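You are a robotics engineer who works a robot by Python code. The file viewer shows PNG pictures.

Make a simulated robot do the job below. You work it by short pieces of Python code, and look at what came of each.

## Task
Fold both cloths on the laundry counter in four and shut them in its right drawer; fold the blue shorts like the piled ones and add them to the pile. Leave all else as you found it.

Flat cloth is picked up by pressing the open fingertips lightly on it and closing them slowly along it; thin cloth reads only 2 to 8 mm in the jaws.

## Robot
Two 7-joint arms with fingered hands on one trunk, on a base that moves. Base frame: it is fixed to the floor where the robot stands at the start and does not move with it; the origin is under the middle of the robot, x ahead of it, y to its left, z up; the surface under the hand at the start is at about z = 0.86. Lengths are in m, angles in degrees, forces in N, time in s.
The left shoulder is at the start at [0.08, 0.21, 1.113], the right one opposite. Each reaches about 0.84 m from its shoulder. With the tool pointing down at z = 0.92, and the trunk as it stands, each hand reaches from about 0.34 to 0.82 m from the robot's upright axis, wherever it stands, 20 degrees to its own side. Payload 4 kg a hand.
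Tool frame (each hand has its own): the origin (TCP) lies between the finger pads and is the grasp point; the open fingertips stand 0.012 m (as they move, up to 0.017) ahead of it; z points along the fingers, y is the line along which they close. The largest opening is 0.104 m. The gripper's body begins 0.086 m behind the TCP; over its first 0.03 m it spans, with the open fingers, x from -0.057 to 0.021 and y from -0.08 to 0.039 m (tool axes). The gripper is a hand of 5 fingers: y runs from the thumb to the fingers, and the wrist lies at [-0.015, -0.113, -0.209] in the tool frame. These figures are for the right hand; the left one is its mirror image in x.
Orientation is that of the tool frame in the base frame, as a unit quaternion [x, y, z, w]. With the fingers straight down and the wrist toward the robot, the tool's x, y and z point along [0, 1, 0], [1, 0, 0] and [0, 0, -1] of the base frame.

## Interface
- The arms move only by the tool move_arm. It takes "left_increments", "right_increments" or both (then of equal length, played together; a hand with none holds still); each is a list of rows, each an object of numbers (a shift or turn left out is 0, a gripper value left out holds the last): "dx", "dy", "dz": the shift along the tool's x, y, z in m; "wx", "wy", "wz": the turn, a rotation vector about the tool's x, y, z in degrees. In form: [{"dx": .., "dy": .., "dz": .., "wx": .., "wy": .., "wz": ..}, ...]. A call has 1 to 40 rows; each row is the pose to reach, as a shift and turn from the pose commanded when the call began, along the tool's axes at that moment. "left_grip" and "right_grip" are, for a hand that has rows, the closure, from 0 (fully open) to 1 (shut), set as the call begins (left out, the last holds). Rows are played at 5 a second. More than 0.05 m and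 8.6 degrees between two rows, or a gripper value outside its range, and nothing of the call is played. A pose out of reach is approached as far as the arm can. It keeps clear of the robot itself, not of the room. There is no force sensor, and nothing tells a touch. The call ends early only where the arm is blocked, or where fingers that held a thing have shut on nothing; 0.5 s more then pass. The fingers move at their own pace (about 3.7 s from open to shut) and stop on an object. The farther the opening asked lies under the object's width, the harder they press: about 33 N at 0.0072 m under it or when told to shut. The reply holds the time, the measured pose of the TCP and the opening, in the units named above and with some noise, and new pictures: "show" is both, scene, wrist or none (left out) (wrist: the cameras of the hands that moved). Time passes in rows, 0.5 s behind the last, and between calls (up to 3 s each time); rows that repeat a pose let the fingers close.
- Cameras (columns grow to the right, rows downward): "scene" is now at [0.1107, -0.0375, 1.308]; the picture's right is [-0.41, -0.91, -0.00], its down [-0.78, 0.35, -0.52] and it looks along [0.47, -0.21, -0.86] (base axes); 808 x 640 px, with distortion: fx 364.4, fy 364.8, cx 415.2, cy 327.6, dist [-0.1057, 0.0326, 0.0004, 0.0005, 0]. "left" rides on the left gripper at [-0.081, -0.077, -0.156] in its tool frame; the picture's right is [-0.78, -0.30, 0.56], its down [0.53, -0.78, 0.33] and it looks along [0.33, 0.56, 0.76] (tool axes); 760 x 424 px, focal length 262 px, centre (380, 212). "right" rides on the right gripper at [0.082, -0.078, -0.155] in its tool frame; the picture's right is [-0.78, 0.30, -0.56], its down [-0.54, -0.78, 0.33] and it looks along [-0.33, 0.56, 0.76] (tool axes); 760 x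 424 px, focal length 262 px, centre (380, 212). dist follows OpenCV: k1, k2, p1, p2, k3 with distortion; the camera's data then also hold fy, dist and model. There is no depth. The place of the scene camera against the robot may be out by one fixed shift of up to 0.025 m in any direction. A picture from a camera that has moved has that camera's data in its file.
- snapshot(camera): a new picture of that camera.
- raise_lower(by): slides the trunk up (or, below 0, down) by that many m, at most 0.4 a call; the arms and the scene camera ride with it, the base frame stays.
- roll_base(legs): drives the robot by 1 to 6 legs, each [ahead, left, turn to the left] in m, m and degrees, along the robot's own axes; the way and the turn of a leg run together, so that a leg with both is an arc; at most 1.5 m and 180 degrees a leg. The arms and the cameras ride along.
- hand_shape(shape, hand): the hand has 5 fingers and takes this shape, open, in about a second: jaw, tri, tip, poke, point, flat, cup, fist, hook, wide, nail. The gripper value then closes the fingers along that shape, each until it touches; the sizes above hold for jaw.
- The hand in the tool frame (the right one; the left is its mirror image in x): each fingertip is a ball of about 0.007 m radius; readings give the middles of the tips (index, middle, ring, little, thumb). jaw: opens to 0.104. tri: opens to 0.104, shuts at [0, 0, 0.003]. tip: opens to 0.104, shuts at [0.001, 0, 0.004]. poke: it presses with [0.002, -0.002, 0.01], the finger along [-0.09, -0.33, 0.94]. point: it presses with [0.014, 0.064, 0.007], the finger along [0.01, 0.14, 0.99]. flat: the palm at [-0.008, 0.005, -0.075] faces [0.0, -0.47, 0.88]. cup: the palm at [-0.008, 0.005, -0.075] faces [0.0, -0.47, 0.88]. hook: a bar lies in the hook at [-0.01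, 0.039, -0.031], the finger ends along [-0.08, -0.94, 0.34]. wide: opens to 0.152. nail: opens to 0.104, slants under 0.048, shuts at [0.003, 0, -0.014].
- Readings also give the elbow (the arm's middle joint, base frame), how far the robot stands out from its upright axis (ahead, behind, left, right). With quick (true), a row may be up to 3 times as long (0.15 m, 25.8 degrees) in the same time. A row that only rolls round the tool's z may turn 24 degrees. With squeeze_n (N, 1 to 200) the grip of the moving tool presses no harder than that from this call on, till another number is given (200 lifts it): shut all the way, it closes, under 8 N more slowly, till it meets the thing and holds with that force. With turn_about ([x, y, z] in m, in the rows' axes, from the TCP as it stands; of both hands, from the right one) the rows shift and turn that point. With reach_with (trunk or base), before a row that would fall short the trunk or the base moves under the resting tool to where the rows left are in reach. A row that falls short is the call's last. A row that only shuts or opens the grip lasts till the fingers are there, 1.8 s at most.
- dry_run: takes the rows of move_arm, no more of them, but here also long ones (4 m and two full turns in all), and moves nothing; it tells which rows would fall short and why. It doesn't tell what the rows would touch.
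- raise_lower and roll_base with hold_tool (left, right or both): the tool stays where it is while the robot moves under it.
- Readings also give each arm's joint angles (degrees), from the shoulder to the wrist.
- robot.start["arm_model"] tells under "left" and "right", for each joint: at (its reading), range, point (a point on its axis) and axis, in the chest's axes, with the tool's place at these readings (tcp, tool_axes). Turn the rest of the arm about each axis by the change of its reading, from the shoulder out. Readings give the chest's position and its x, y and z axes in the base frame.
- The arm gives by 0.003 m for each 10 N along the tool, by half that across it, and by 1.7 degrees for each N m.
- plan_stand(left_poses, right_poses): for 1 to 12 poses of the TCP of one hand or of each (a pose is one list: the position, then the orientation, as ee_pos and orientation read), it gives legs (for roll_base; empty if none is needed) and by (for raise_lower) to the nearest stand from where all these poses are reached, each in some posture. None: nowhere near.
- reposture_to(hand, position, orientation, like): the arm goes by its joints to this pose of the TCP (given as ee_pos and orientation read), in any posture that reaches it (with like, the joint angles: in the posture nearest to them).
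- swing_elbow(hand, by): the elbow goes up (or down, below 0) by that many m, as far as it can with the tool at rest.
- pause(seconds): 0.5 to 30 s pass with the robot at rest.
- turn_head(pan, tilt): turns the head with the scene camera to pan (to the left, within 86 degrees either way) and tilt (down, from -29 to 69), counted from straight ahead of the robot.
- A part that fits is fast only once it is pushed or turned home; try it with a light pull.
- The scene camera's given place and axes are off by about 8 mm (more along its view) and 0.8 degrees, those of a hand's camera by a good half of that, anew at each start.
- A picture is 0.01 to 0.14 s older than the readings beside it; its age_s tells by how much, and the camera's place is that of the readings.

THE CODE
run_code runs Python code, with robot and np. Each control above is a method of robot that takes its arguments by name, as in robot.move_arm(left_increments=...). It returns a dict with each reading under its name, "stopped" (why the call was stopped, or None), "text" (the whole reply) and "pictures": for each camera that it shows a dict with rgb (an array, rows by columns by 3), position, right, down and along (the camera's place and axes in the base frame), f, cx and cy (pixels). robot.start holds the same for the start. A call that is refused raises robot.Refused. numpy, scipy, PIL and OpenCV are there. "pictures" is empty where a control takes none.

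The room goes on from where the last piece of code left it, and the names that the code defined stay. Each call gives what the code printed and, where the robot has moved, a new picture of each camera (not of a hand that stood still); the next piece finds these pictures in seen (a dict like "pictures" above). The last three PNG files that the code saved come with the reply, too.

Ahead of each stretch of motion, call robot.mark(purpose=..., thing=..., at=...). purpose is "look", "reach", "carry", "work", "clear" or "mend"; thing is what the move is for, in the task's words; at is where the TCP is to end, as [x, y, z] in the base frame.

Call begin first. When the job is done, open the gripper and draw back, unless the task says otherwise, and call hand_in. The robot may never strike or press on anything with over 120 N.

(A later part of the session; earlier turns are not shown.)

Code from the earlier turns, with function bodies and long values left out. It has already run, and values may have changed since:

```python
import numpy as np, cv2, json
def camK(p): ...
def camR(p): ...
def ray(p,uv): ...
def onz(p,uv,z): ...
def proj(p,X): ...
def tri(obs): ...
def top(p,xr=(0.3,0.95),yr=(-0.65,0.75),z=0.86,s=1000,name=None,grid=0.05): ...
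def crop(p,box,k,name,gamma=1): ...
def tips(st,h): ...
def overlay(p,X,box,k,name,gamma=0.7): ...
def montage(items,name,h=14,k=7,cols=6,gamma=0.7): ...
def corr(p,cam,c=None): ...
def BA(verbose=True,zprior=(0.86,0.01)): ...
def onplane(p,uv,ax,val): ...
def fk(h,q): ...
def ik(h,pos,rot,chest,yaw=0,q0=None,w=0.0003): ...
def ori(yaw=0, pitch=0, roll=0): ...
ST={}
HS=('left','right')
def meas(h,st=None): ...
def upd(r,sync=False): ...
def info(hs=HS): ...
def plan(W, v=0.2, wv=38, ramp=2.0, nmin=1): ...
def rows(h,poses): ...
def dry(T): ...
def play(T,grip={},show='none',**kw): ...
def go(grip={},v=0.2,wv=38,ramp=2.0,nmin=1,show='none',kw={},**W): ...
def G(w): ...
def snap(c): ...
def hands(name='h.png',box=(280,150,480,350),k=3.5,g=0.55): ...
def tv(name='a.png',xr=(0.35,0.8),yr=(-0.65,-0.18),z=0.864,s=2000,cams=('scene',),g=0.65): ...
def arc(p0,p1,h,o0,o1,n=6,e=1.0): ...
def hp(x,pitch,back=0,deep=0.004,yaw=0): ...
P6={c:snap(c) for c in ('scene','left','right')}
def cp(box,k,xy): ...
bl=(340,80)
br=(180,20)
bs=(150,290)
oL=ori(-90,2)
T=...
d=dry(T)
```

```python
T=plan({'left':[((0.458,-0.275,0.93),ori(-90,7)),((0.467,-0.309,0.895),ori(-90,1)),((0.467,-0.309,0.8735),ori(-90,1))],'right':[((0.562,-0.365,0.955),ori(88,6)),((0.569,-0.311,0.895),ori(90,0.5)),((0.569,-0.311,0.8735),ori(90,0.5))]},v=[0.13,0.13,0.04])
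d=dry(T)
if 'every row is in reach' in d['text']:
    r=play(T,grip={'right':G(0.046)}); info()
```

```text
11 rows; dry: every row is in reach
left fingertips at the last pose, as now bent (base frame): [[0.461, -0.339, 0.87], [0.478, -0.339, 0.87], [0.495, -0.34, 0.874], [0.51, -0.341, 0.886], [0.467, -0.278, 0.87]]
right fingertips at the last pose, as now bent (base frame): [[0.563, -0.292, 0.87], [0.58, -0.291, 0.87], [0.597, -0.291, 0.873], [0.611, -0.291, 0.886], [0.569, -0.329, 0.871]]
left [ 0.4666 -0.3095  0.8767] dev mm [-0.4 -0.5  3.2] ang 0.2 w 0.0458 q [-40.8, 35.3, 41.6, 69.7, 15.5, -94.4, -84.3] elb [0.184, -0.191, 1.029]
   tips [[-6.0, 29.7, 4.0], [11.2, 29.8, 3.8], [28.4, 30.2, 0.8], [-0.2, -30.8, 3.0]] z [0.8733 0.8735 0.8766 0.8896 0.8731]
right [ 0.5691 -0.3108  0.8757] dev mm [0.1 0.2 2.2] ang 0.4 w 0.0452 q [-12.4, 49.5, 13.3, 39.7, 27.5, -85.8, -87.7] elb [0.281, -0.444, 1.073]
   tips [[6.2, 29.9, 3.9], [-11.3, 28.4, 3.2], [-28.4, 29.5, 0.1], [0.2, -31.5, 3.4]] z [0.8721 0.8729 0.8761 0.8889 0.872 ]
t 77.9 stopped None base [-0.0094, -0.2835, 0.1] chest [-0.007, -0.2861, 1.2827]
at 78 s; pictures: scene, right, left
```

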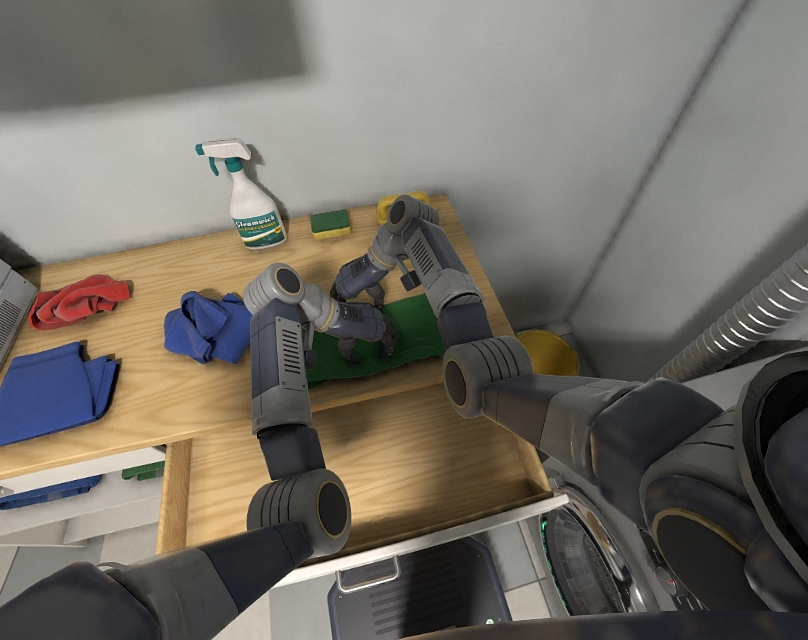

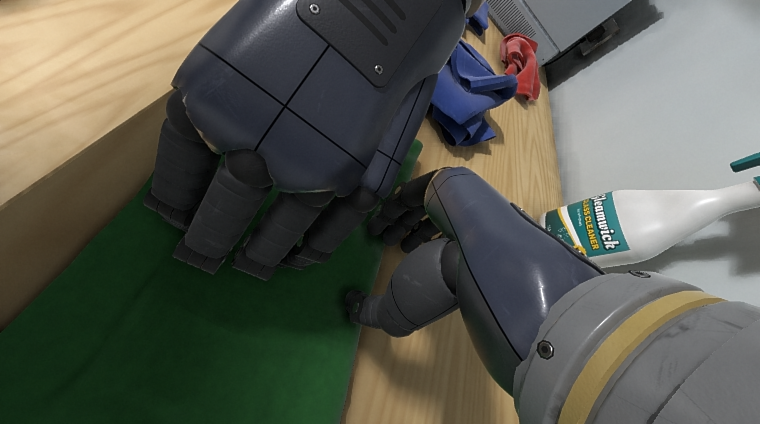

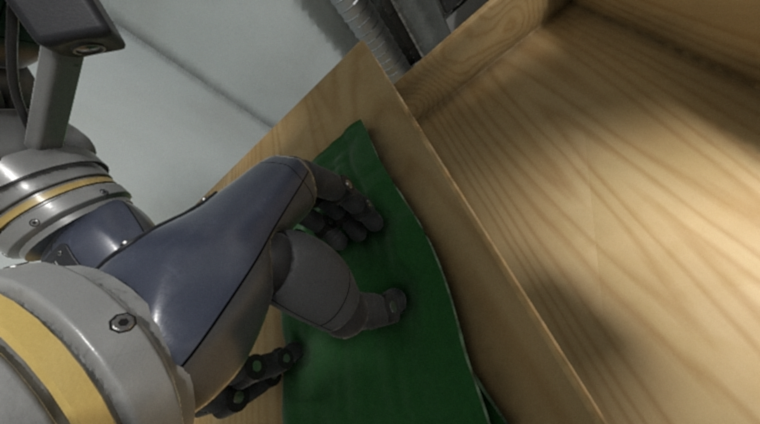

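```python
robot.mark(purpose='work',thing='green cloth',at=[0.569,-0.311,0.875])
T={'left':[(np.array((0.467,-0.309,0.873)),ori(-90,1))]*9,'right':[(np.array((0.569,-0.311,0.8722)),ori(90,0.5))]*9}
r=play(T,grip={'left':1,'right':1}); info(); hands()
```

```text
left [ 0.4676 -0.3104  0.877 ] dev mm [ 0.6 -1.4  4. ] ang 0.4 w 0.0046 q [-40.7, 35.4, 41.5, 69.6, 15.6, -94.2, -84.6] elb [0.185, -0.191, 1.029]
   tips [[-6.0, 5.3, 3.7], [10.5, 4.1, 4.4], [28.7, 1.9, 1.1], [1.3, -17.1, 3.3]] z [0.8734 0.8728 0.8761 0.8897 0.8733]
right [ 0.5687 -0.3103  0.8759] dev mm [-0.3  0.7  3.7] ang 0.4 w 0.0013 q [-12.4, 49.5, 13.2, 39.7, 27.5, -85.8, -87.7] elb [0.281, -0.444, 1.073]
   tips [[4.6, 5.8, 4.0], [-11.0, 7.2, 3.1], [-28.0, -0.1, 0.0], [0.3, -13.2, 3.6]] z [0.8719 0.8729 0.8761 0.8882 0.8722]
t 80.2 stopped None base [-0.0094, -0.2835, 0.1] chest [-0.0073, -0.2865, 1.2826]
at 80 s; pictures: scene, right, left, h.png
```

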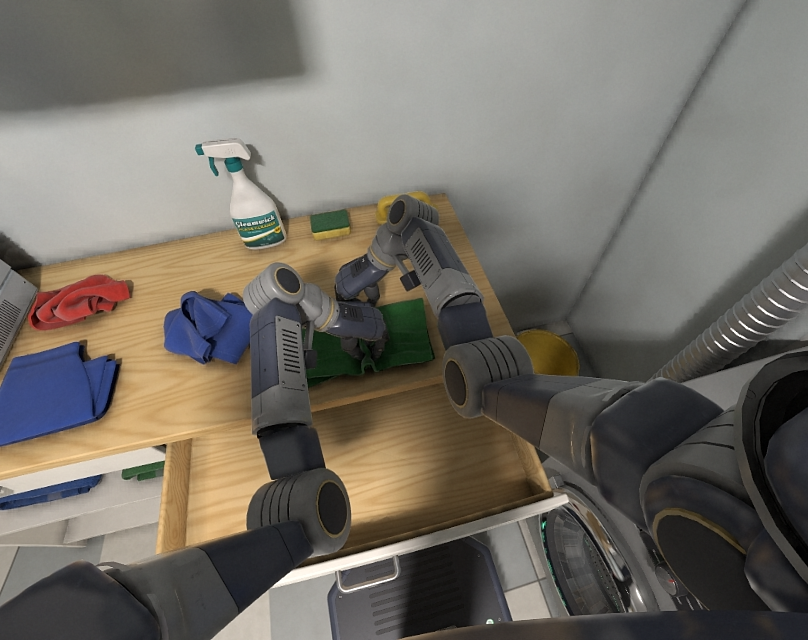

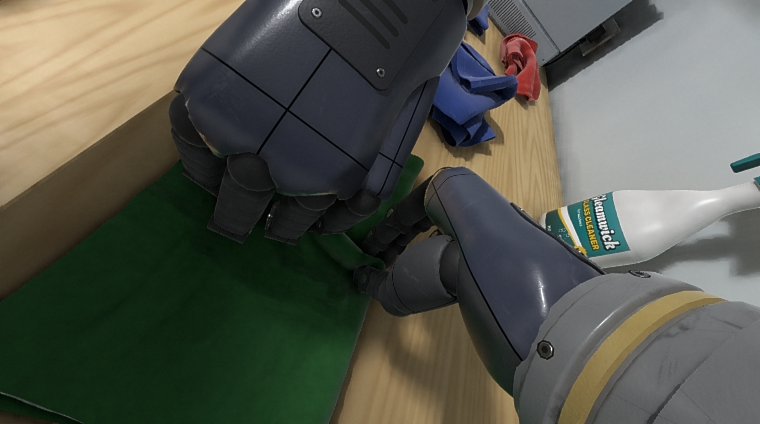

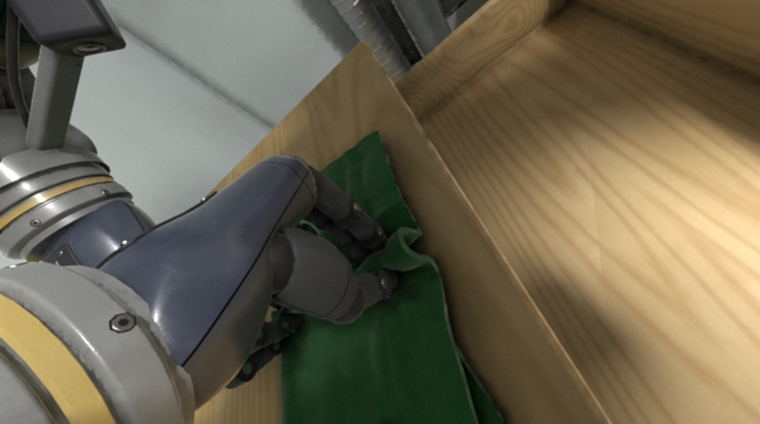

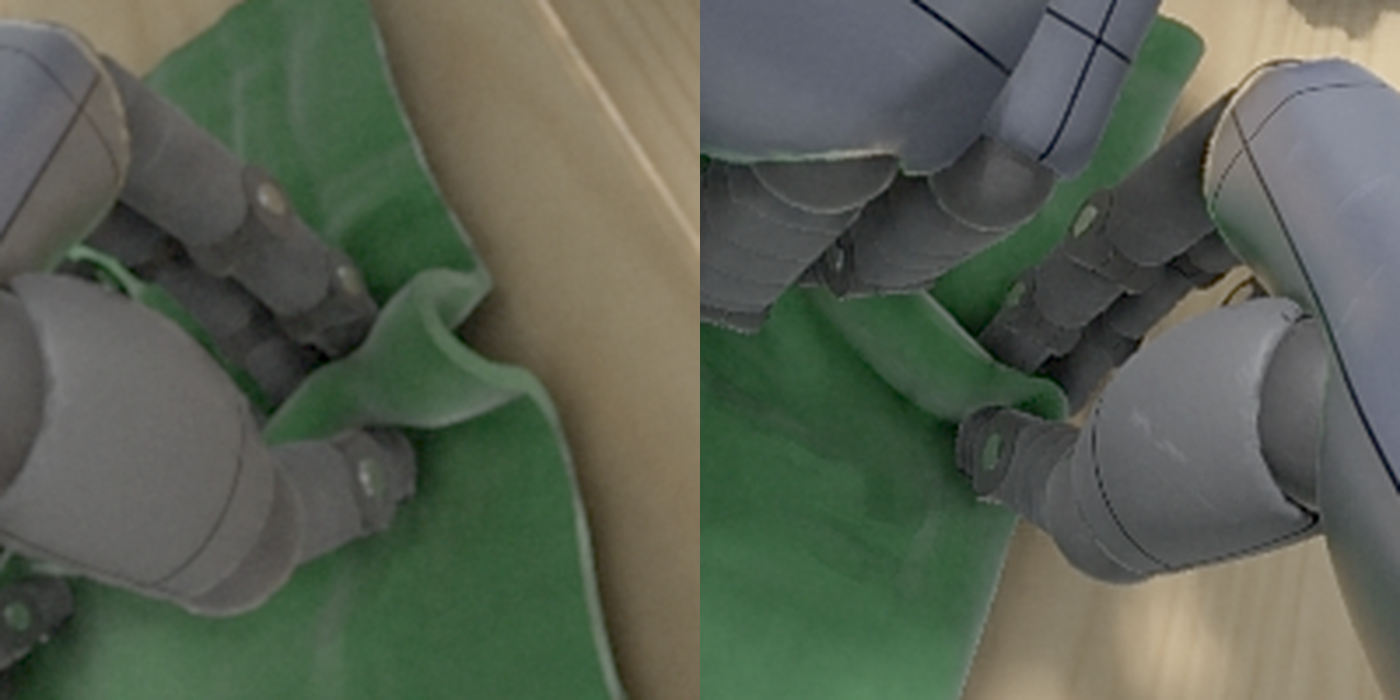

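```python
robot.mark(purpose='carry',thing='green cloth',at=[0.327,-0.32,0.75])
T=plan({'left':[((0.466,-0.310,0.92),ori(-90,5)),((0.45,-0.315,1.03),ori(-90,22))],'right':[((0.568,-0.311,0.92),ori(90,5)),((0.552,-0.316,1.03),ori(90,22))]},v=0.10)
d=dry(T)
if 'every row is in reach' in d['text']:
    r=play(T); info()
```

```text
10 rows; dry: every row is in reach
left fingertips at the last pose, as now bent (base frame): [[0.443, -0.321, 1.028], [0.46, -0.321, 1.028], [0.477, -0.317, 1.03], [0.492, -0.312, 1.042], [0.45, -0.302, 1.022]]
right fingertips at the last pose, as now bent (base frame): [[0.546, -0.308, 1.028], [0.562, -0.307, 1.03], [0.58, -0.315, 1.031], [0.595, -0.318, 1.043], [0.551, -0.325, 1.023]]
left [ 0.4498 -0.3148  1.0304] dev mm [-0.2  0.2  0.4] ang 0.3 w 0.0 q [-41.7, 42.3, 50.9, 87.2, 30.3, -114.3, -77.3] elb [0.204, -0.215, 1.052]
   tips [[-6.5, 4.1, 5.8], [9.8, 3.7, 6.1], [27.9, 1.4, 1.0], [1.1, -13.5, 3.2]] z [1.0265 1.0261 1.0301 1.0427 1.0224]
right [ 0.5515 -0.316   1.0304] dev mm [-0.5  0.   0.4] ang 0.1 w 0.0 q [-10.8, 50.6, 23.0, 59.6, 43.4, -106.5, -80.0] elb [0.286, -0.446, 1.078]
   tips [[6.7, 6.3, 5.3], [-7.1, 6.9, 5.2], [-28.0, -0.1, 0.0], [2.7, -9.9, 3.2]] z [1.0279 1.0282 1.0304 1.0414 1.0237]
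t 82.9 stopped None base [-0.0094, -0.2835, 0.1] chest [-0.0052, -0.2863, 1.2827]
at 83 s; pictures: scene, right, left
```

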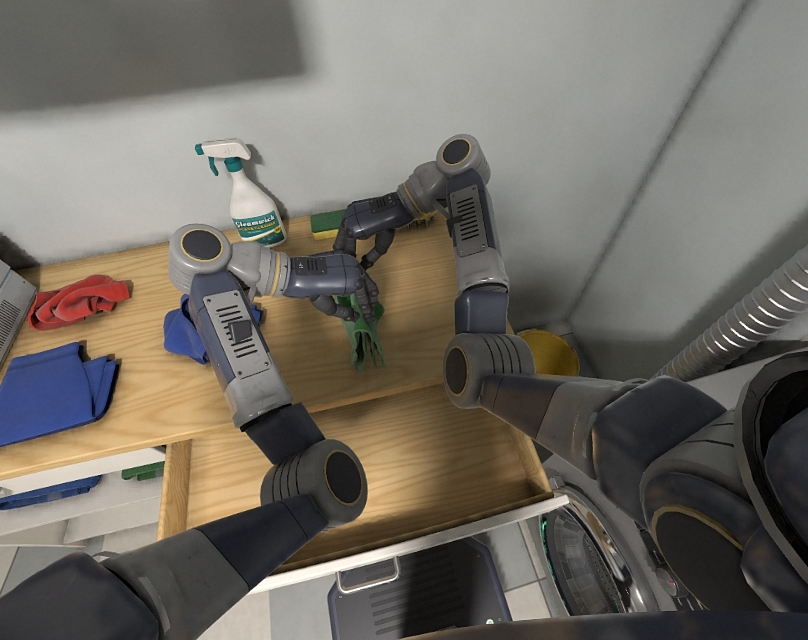

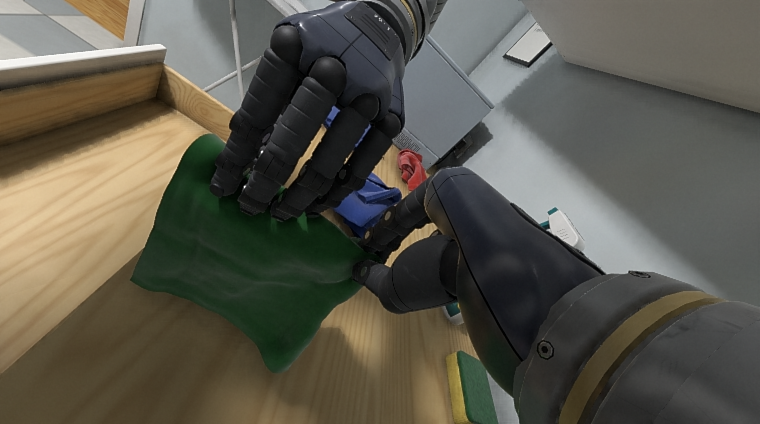

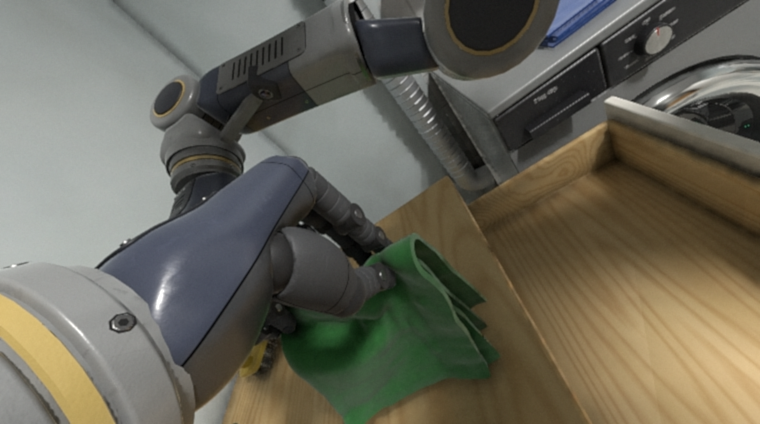

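```python
def pair(x,y,z,p,sep=0.102): return ((x,y,z),ori(-90,p)),((x+sep,y,z),ori(90,p))
def pairs(lst,sep=0.102):
    a=[pair(*l,sep=sep) for l in lst]; return {'left':[u for u,v in a],'right':[v for u,v in a]}
ZD=0.729
path=[(0.30,-0.38,1.02,22),(0.228,-0.445,0.95,18),(0.225,-0.465,0.89,14),(0.225,-0.452,0.855,12),(0.225,-0.38,0.797,8),(0.225,-0.315,ZD+0.027,5)]
T=plan(pairs(path),v=[0.13,0.12,0.1,0.08,0.08,0.08])
d=dry(T)
```

```text
30 rows; dry: every row is in reach
left fingertips at the last pose, as now bent (base frame): [[0.218, -0.32, 0.751], [0.236, -0.32, 0.75], [0.253, -0.316, 0.755], [0.268, -0.316, 0.768], [0.226, -0.303, 0.752]]
right fingertips at the last pose, as now bent (base frame): [[0.32, -0.307, 0.752], [0.334, -0.307, 0.752], [0.355, -0.314, 0.757], [0.37, -0.314, 0.769], [0.324, -0.324, 0.753]]
at 85 s; pictures: scene
```

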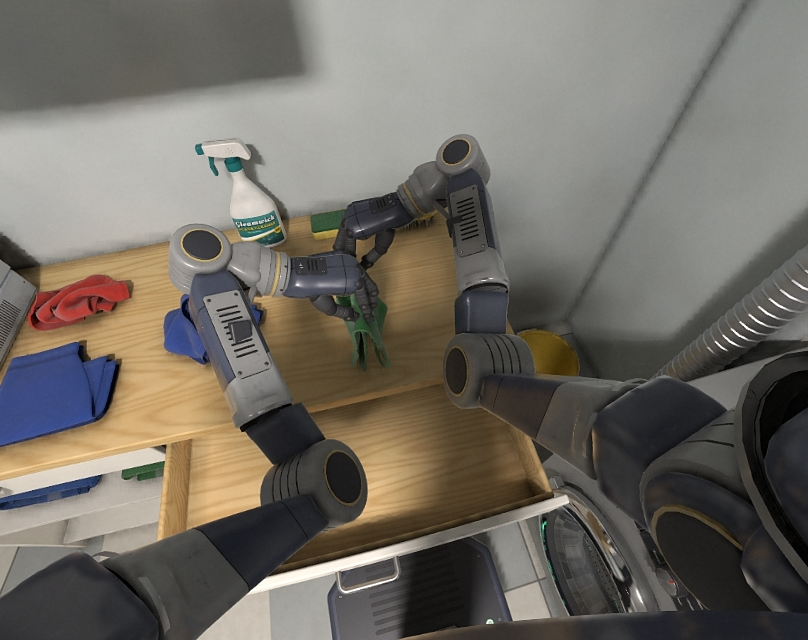

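```python
path=[(0.30,-0.38,1.02,22),(0.228,-0.455,0.95,18),(0.225,-0.478,0.895,14),(0.225,-0.445,0.863,12),(0.225,-0.39,0.822,9),(0.225,-0.312,ZD+0.028,5)]
T=plan(pairs(path),v=[0.13,0.12,0.09,0.08,0.08,0.08])
d=dry(T)
if 'every row is in reach' in d['text']:
    r=play(T); info(); tv(z=0.735,xr=(0.12,0.45),yr=(-0.6,-0.15))
```

```text
31 rows; dry: every row is in reach
left fingertips at the last pose, as now bent (base frame): [[0.218, -0.317, 0.752], [0.236, -0.317, 0.751], [0.253, -0.313, 0.756], [0.268, -0.313, 0.769], [0.226, -0.3, 0.753]]
right fingertips at the last pose, as now bent (base frame): [[0.32, -0.304, 0.753], [0.334, -0.304, 0.753], [0.355, -0.311, 0.758], [0.37, -0.311, 0.77], [0.324, -0.321, 0.754]]
left [ 0.2249 -0.312   0.7571] dev mm [-0.1  0.   0.1] ang 0.2 w 0.0 q [-78.9, -19.6, 31.4, 93.2, 47.7, -49.8, -61.4] elb [0.037, 0.037, 1.006]
   tips [[-7.1, 2.6, 4.4], [11.4, 2.5, 6.3], [27.9, 1.4, 1.0], [1.3, -14.4, 2.7]] z [0.753  0.751  0.7562 0.7695 0.7531]
right [ 0.3259 -0.3106  0.7577] dev mm [-1.1  1.4  0.7] ang 0.1 w 0.0 q [58.5, -2.9, -66.5, 82.2, 40.0, -77.6, -89.7] elb [0.044, -0.486, 0.984]
   tips [[6.8, 5.6, 4.8], [-7.1, 6.0, 5.6], [-28.0, -0.1, 0.0], [2.7, -9.9, 3.2]] z [0.7534 0.7526 0.7576 0.7693 0.7536]
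t 91.5 stopped None base [-0.0094, -0.2835, 0.1] chest [-0.0077, -0.2856, 1.283]
at 91 s; pictures: scene, right, left, a.png
```

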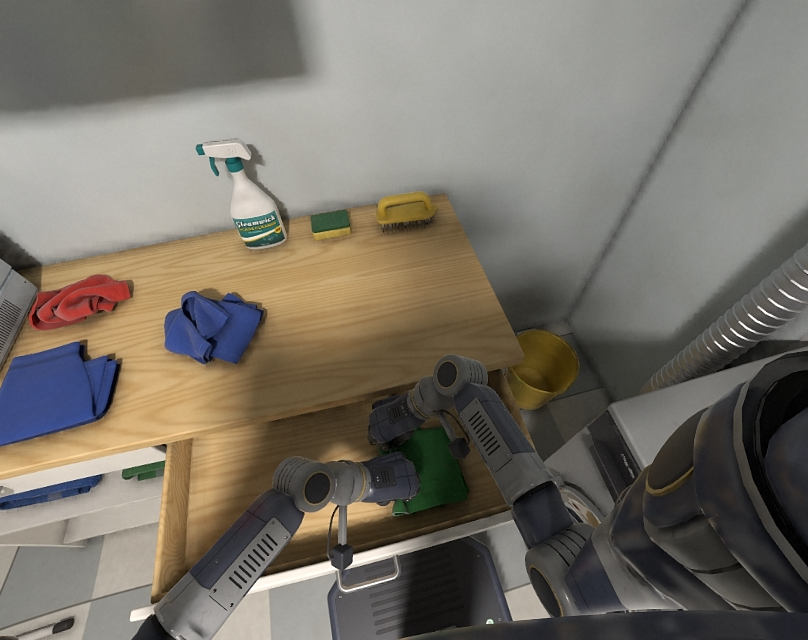

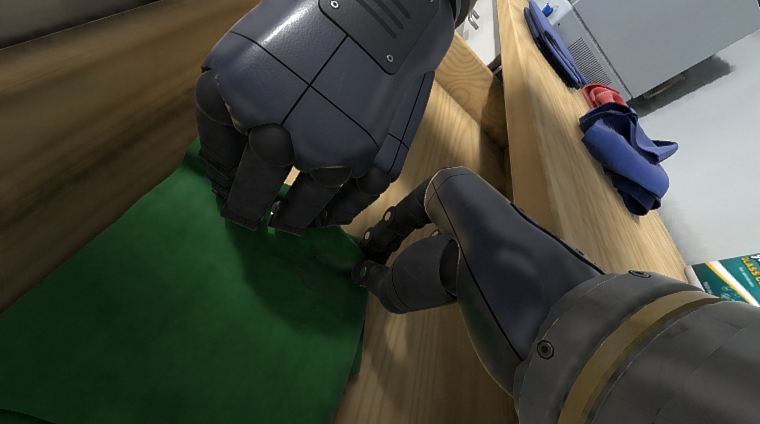

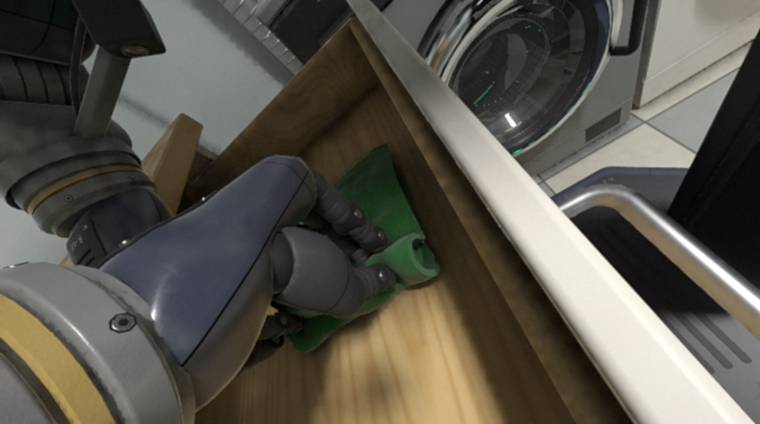

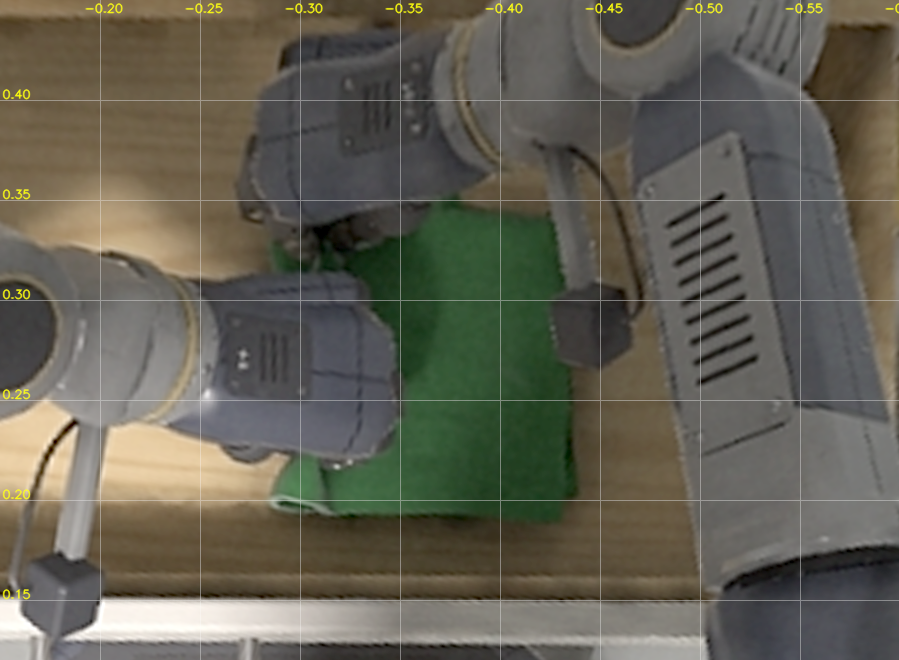

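```python
crop(snap('right'),(150,130,450,424),3.5,'a.png',0.45); crop(snap('left'),(260,130,480,370),4.5,'b.png',0.45)
tv('c.png',z=0.735,xr=(0.15,0.42),yr=(-0.5,-0.22),cams=('left','right'),s=2500,g=0.45)
```

```text
at 91 s; pictures: a.png, b.png, c.png
```

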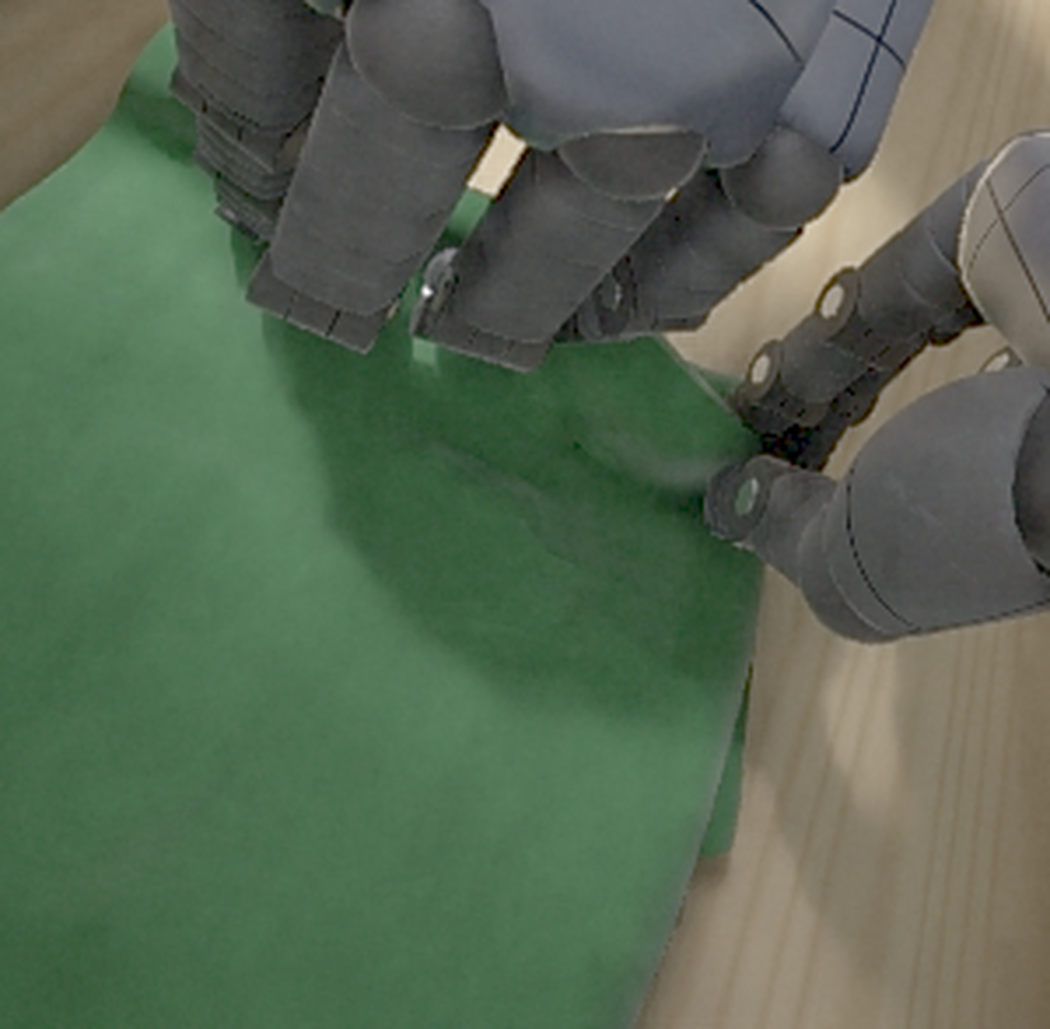

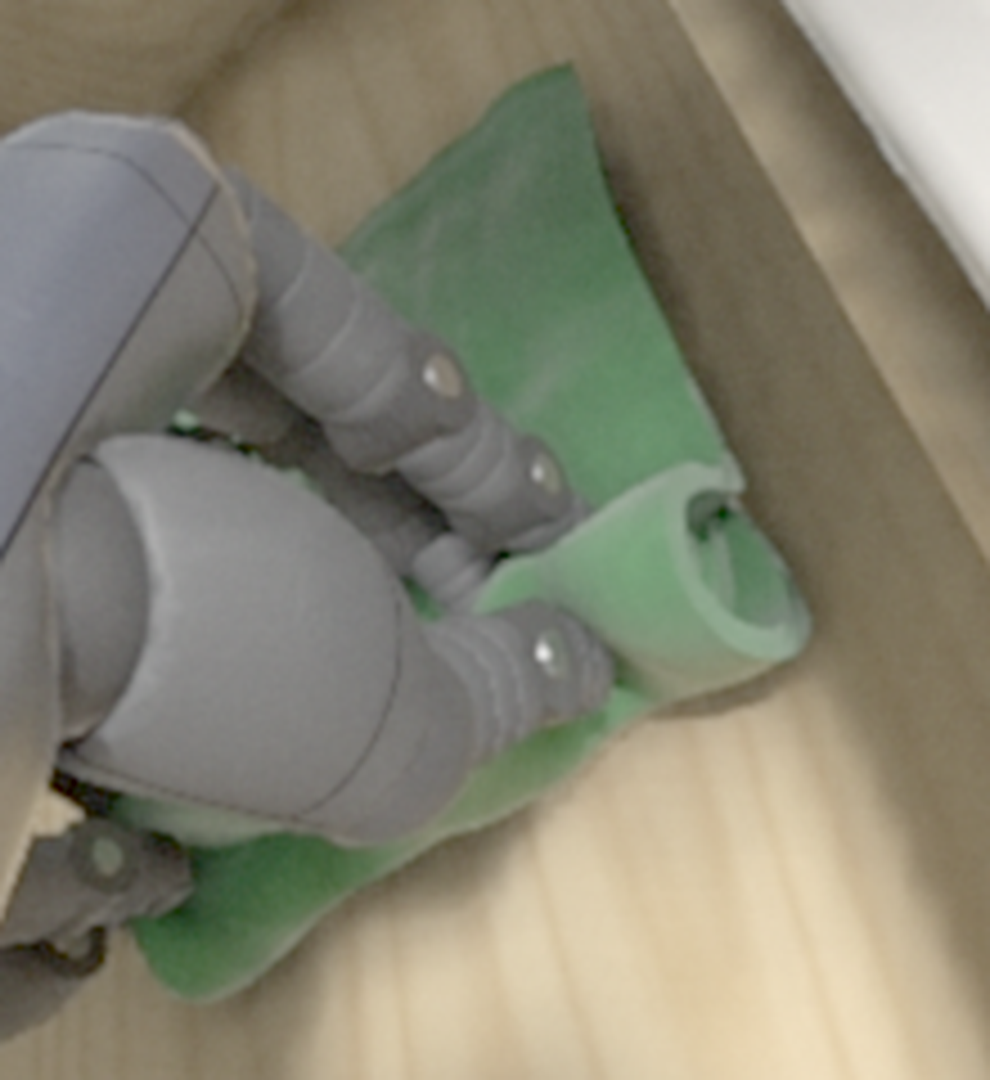

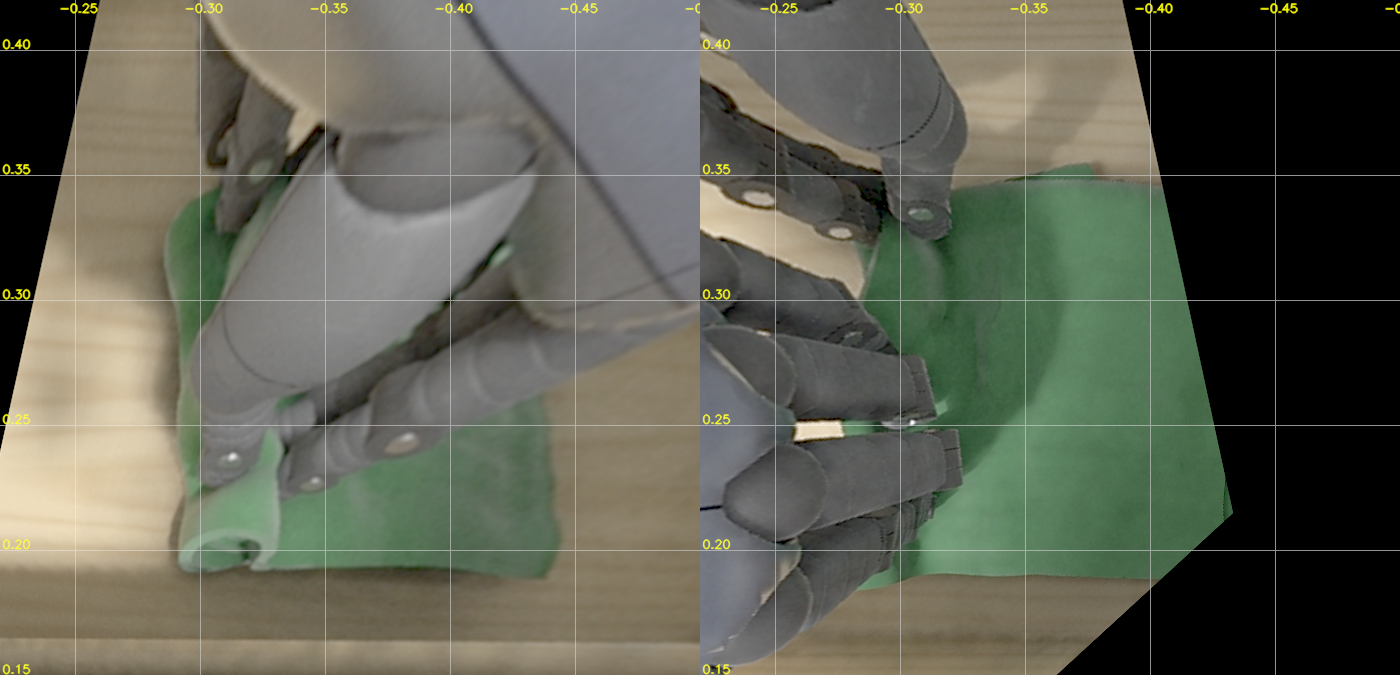

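```python
robot.mark(purpose='mend',thing='green cloth',at=[0.327,-0.04,0.757])
path=[(0.225,-0.295,0.82,8),(0.225,-0.265,0.852,10),(0.225,-0.19,0.845,10),(0.225,-0.12,0.81,8),(0.225,-0.04,ZD+0.028,5)]
T=plan(pairs(path),v=0.09)
d=dry(T)
if 'every row is in reach' in d['text']:
    r=play(T); info(); tv(z=0.735,xr=(0.12,0.45),yr=(-0.3,0.1)); tv('c.png',z=0.735,xr=(0.15,0.42),yr=(-0.23,0.05),cams=('left','right'),s=2500,g=0.45)
```

```text
23 rows; dry: every row is in reach
left fingertips at the last pose, as now bent (base frame): [[0.218, -0.044, 0.753], [0.236, -0.044, 0.751], [0.253, -0.041, 0.756], [0.268, -0.041, 0.769], [0.226, -0.027, 0.752]]
right fingertips at the last pose, as now bent (base frame): [[0.32, -0.033, 0.753], [0.334, -0.033, 0.753], [0.355, -0.039, 0.758], [0.37, -0.039, 0.77], [0.324, -0.049, 0.754]]
left [ 0.2248 -0.0397  0.7564] dev mm [-0.2  0.3 -0.6] ang 0.2 w 0.0 q [-67.7, -46.5, 51.4, 88.2, 86.9, -66.2, -106.8] elb [-0.031, 0.127, 1.084]
   tips [[-7.1, 2.6, 4.4], [11.4, 2.5, 6.3], [27.9, 1.4, 1.0], [1.3, -14.4, 2.7]] z [0.7522 0.7504 0.7556 0.769  0.7524]
right [ 0.3266 -0.0394  0.757 ] dev mm [-0.4  0.6  0. ] ang 0.5 w 0.0 q [-22.8, 37.1, -62.3, 48.2, 61.7, -34.1, -40.2] elb [0.238, -0.444, 1.037]
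   tips [[6.8, 5.6, 4.8], [-7.1, 6.0, 5.6], [-28.0, -0.1, 0.0], [2.7, -9.9, 3.2]] z [0.7528 0.752  0.7569 0.7686 0.7529]
t 97.3 stopped None base [-0.0094, -0.2835, 0.1] chest [-0.0073, -0.2841, 1.2817]
at 97 s; pictures: scene, right, left, a.png, c.png
```

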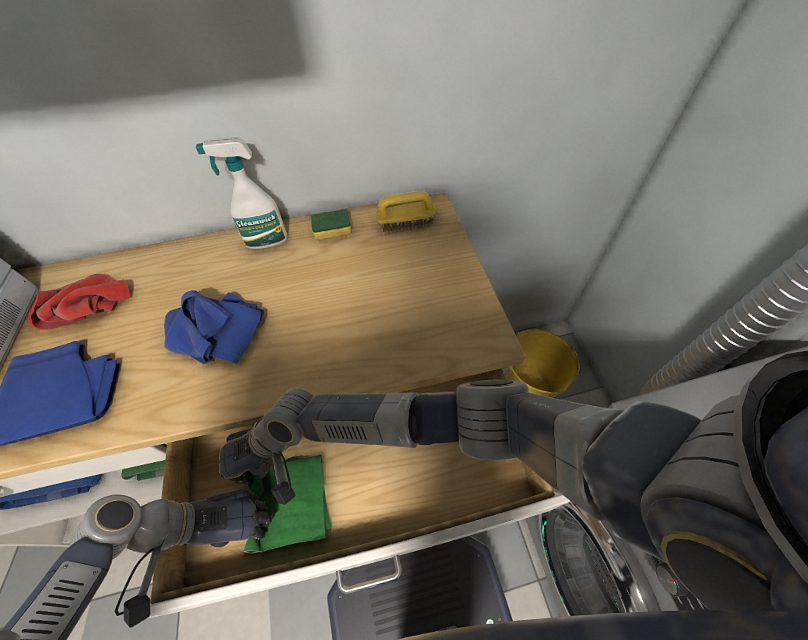

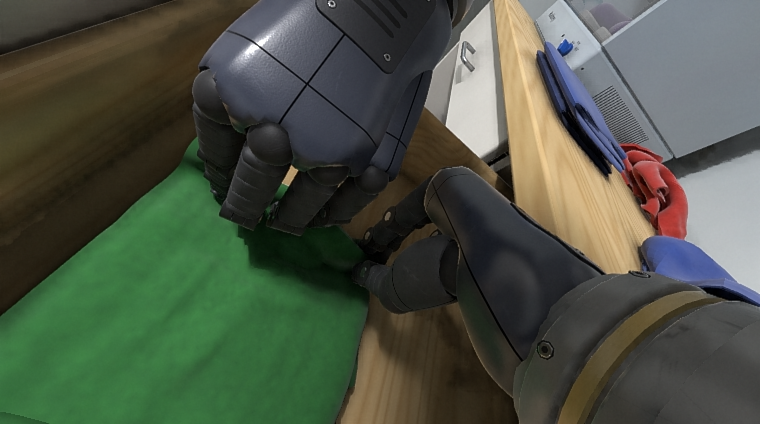

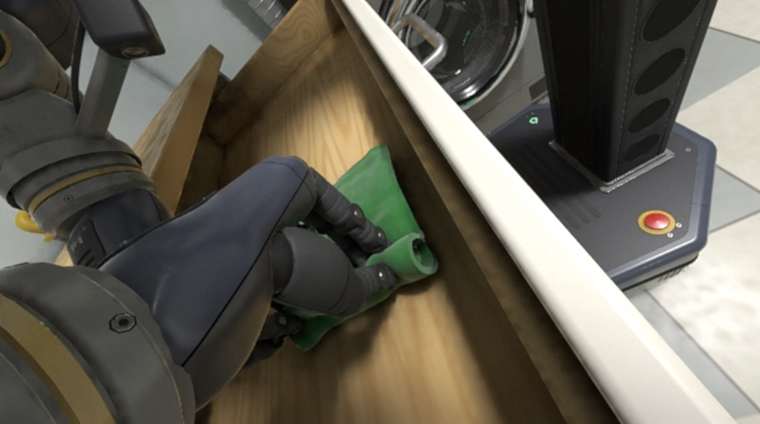

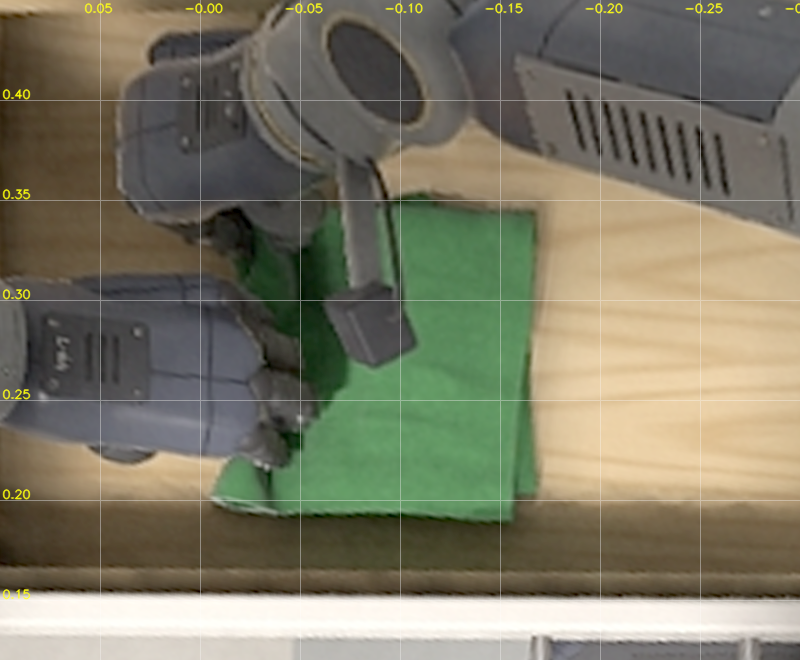

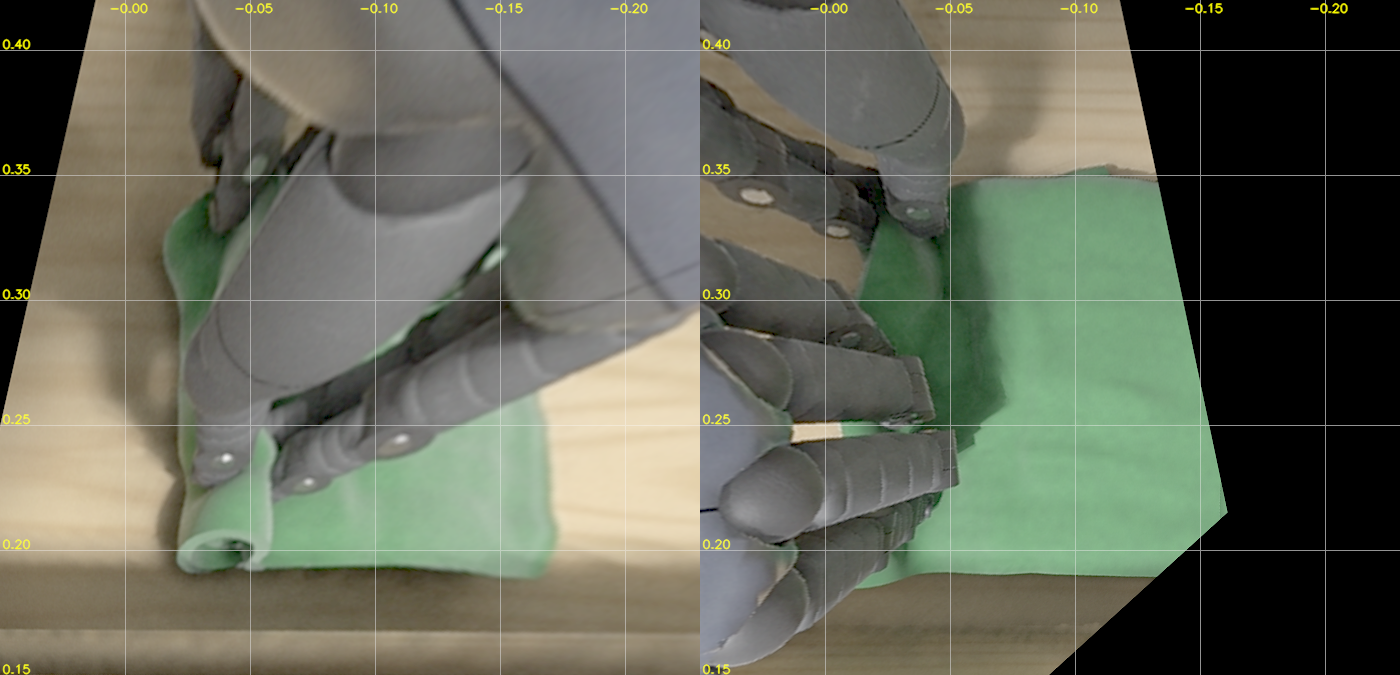

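```python
def lean(lst,sep=0.102):
    # (x,y,z,l): l>0 -> tool z leans to +y (for laying toward -y)
    return {'left':[((x,y,z),ori(-90,-l)) if True else None for x,y,z,l in lst],'right':[((x+sep,y,z),ori(90,l)) for x,y,z,l in lst]}
path=[(0.222,-0.03,0.82,15),(0.215,0.01,0.885,45),(0.212,-0.02,0.862,45),(0.212,-0.075,0.835,46),(0.212,-0.125,0.80,47),(0.212,-0.18,0.757,48)]
T=plan(lean(path),v=0.09)
d=dry(T)
for h in HS:
    q=ST[h+'_joint angles']
    for p,oo in T[h][::3]:
        q,e,ea,pts=ik(h,p,oo,np.array(ST['chest position']),q0=q); print(h,p,np.round(q),round(e,4),round(ea,1),'elb',pts[3],'wr',pts[5])
```

```text
24 rows; dry: every row is in reach
left fingertips at the last pose, as now bent (base frame): [[0.205, -0.179, 0.752], [0.223, -0.178, 0.75], [0.24, -0.18, 0.755], [0.255, -0.191, 0.763], [0.213, -0.169, 0.765]]
right fingertips at the last pose, as now bent (base frame): [[0.307, -0.172, 0.759], [0.321, -0.172, 0.759], [0.342, -0.179, 0.758], [0.357, -0.188, 0.766], [0.311, -0.184, 0.748]]
left [ 0.2249 -0.0399  0.7613] [ -68.  -47.   51.   90.   85.  -65. -104.] 0.0 0.0 elb [-0.0304  0.1325  1.0864] wr [0.2399 0.0869 0.9627]
left [ 0.2228 -0.033   0.8082] [-67. -51.  50. 109.  64. -68. -80.] 0.0 0.0 elb [-0.0365  0.1427  1.1012] wr [0.2378 0.0385 1.0353]
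left [ 0.2193 -0.0119  0.8551] [-72. -51.  51. 122.  46. -81. -61.] 0.0 0.0 elb [-0.0201  0.1512  1.1025] wr [ 0.2343 -0.0088  1.0931]
left [0.2139 0.0059 0.8816] [-81. -48.  49. 127.  28. -96. -47.] 0.0 0.0 elb [0.0188 0.1523 1.0888] wr [ 0.229  -0.0618  1.1098]
left [ 0.212  -0.0371  0.853 ] [-86. -40.  43. 122.  21. -97. -40.] 0.0 0.0 elb [0.0418 0.13   1.0613] wr [ 0.2271 -0.106   1.0808]
left [ 0.212  -0.0834  0.8299] [-91. -31.  41. 116.  14. -99. -35.] 0.0 0.0 elb [0.0617 0.0942 1.0315] wr [ 0.2271 -0.1557  1.0566]
left [ 0.212  -0.1255  0.7996] [-95. -22.  40. 107.   9. -98. -33.] 0.0 0.0 elb [0.0707 0.0552 1.0094] wr [ 0.2271 -0.2012  1.0253]
left [ 0.212  -0.1666  0.7679] [-98. -13.  40.  96.   3. -95. -32.] 0.0 0.0 elb [0.0704 0.0115 0.9929] wr [ 0.2271 -0.2452  0.9926]
right [ 0.3269 -0.0399  0.7613] [-22.  37. -62.  49.  62. -35. -41.] 0.0 0.0 elb [ 0.2379 -0.4445  1.0369] wr [ 0.3419 -0.1735  0.9584]
right [ 0.3248 -0.033   0.8082] [-15.  34. -62.  60.  62. -36. -43.] 0.0 0.0 elb [ 0.2296 -0.4673  1.0281] wr [ 0.3398 -0.1907  0.9865]
right [ 0.3213 -0.0119  0.8551] [-13.  28. -57.  64.  78. -31. -62.] 0.0 0.0 elb [ 0.2049 -0.479   1.0135] wr [ 0.3363 -0.2098  0.9875]
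right [0.3159 0.0059 0.8816] [ -22.   22.  -39.   59.  109.  -34. -101.] 0.0 0.0 elb [ 0.1658 -0.4689  0.9979] wr [ 0.3309 -0.2223  0.9493]
right [ 0.314  -0.0371  0.853 ] [ -15.   16.  -37.   60.  108.  -42. -107.] 0.0 0.0 elb [ 0.1377 -0.487   0.9891] wr [ 0.329  -0.2657  0.9194]
right [ 0.314  -0.0834  0.8299] [  -8.   10.  -34.   60.  106.  -50. -112.] 0.0 0.0 elb [ 0.1106 -0.4984  0.9842] wr [ 0.329  -0.313   0.8929]
right [ 0.314  -0.1255  0.7996] [  -3.    8.  -31.   55.  105.  -59. -119.] 0.0 0.0 elb [ 0.0968 -0.5018  0.9828] wr [ 0.329  -0.356   0.8593]
right [ 0.314  -0.1666  0.7679] [   1.    8.  -29.   47.  105.  -68. -126.] 0.0 0.0 elb [ 0.0959 -0.5031  0.9828] wr [ 0.3289 -0.3978  0.8246]
at 97 s; pictures: scene
```

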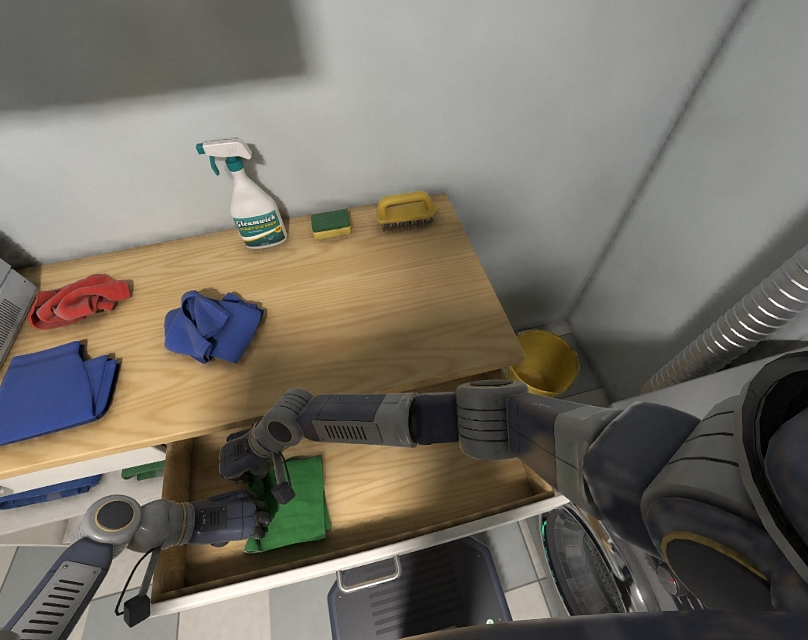

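```python
def lean(lst,sep=0.102,yr=84,yl=-90):
    return {'left':[((x,y,z),ori(yl,-l)) for x,y,z,l in lst],'right':[((x+sep,y,z),ori(yr,l)) for x,y,z,l in lst]}
robot.mark(purpose='mend',thing='green cloth',at=[0.316,-0.18,0.757])
T=plan(lean([(0.222,-0.03,0.82,15),(0.215,0.01,0.88,46)]),v=0.09)
d=dry(T)
if 'every row is in reach' in d['text']:
    r=play(T); info(); crop(snap('scene'),(130,380,400,620),4,'a.png',0.55)
```

```text
10 rows; dry: every row is in reach
left fingertips at the last pose, as now bent (base frame): [[0.207, 0.011, 0.874], [0.225, 0.012, 0.873], [0.242, 0.01, 0.878], [0.257, 0.0, 0.886], [0.215, 0.022, 0.887]]
right fingertips at the last pose, as now bent (base frame): [[0.311, 0.019, 0.881], [0.325, 0.018, 0.881], [0.345, 0.008, 0.881], [0.359, -0.002, 0.89], [0.314, 0.006, 0.871]]
left [0.2153 0.01   0.8793] dev mm [ 0.3  0.  -0.7] ang 0.1 w 0.0 q [-82.4, -49.6, 48.6, 125.9, 28.4, -94.6, -45.3] elb [0.023, 0.157, 1.099]
   tips [[-6.5, 2.9, 4.0], [11.1, 1.4, 5.1], [28.2, -0.4, 0.7], [1.0, -15.0, 4.3]] z [0.8744 0.8747 0.8791 0.8866 0.8871]
right [0.3182 0.0105 0.8801] dev mm [1.2 0.5 0.1] ang 0.2 w 0.0 q [-19.8, 20.3, -44.8, 61.3, 117.3, -24.9, -107.2] elb [0.161, -0.478, 0.997]
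   tips [[7.9, 7.8, 6.0], [-6.2, 7.5, 4.4], [-28.0, -0.1, 0.0], [3.3, -8.8, 2.2]] z [0.8815 0.8824 0.88   0.8886 0.8723]
t 99.8 stopped None base [-0.0094, -0.2835, 0.1] chest [-0.0073, -0.2843, 1.2833]
at 100 s; pictures: scene, right, left, a.png
```

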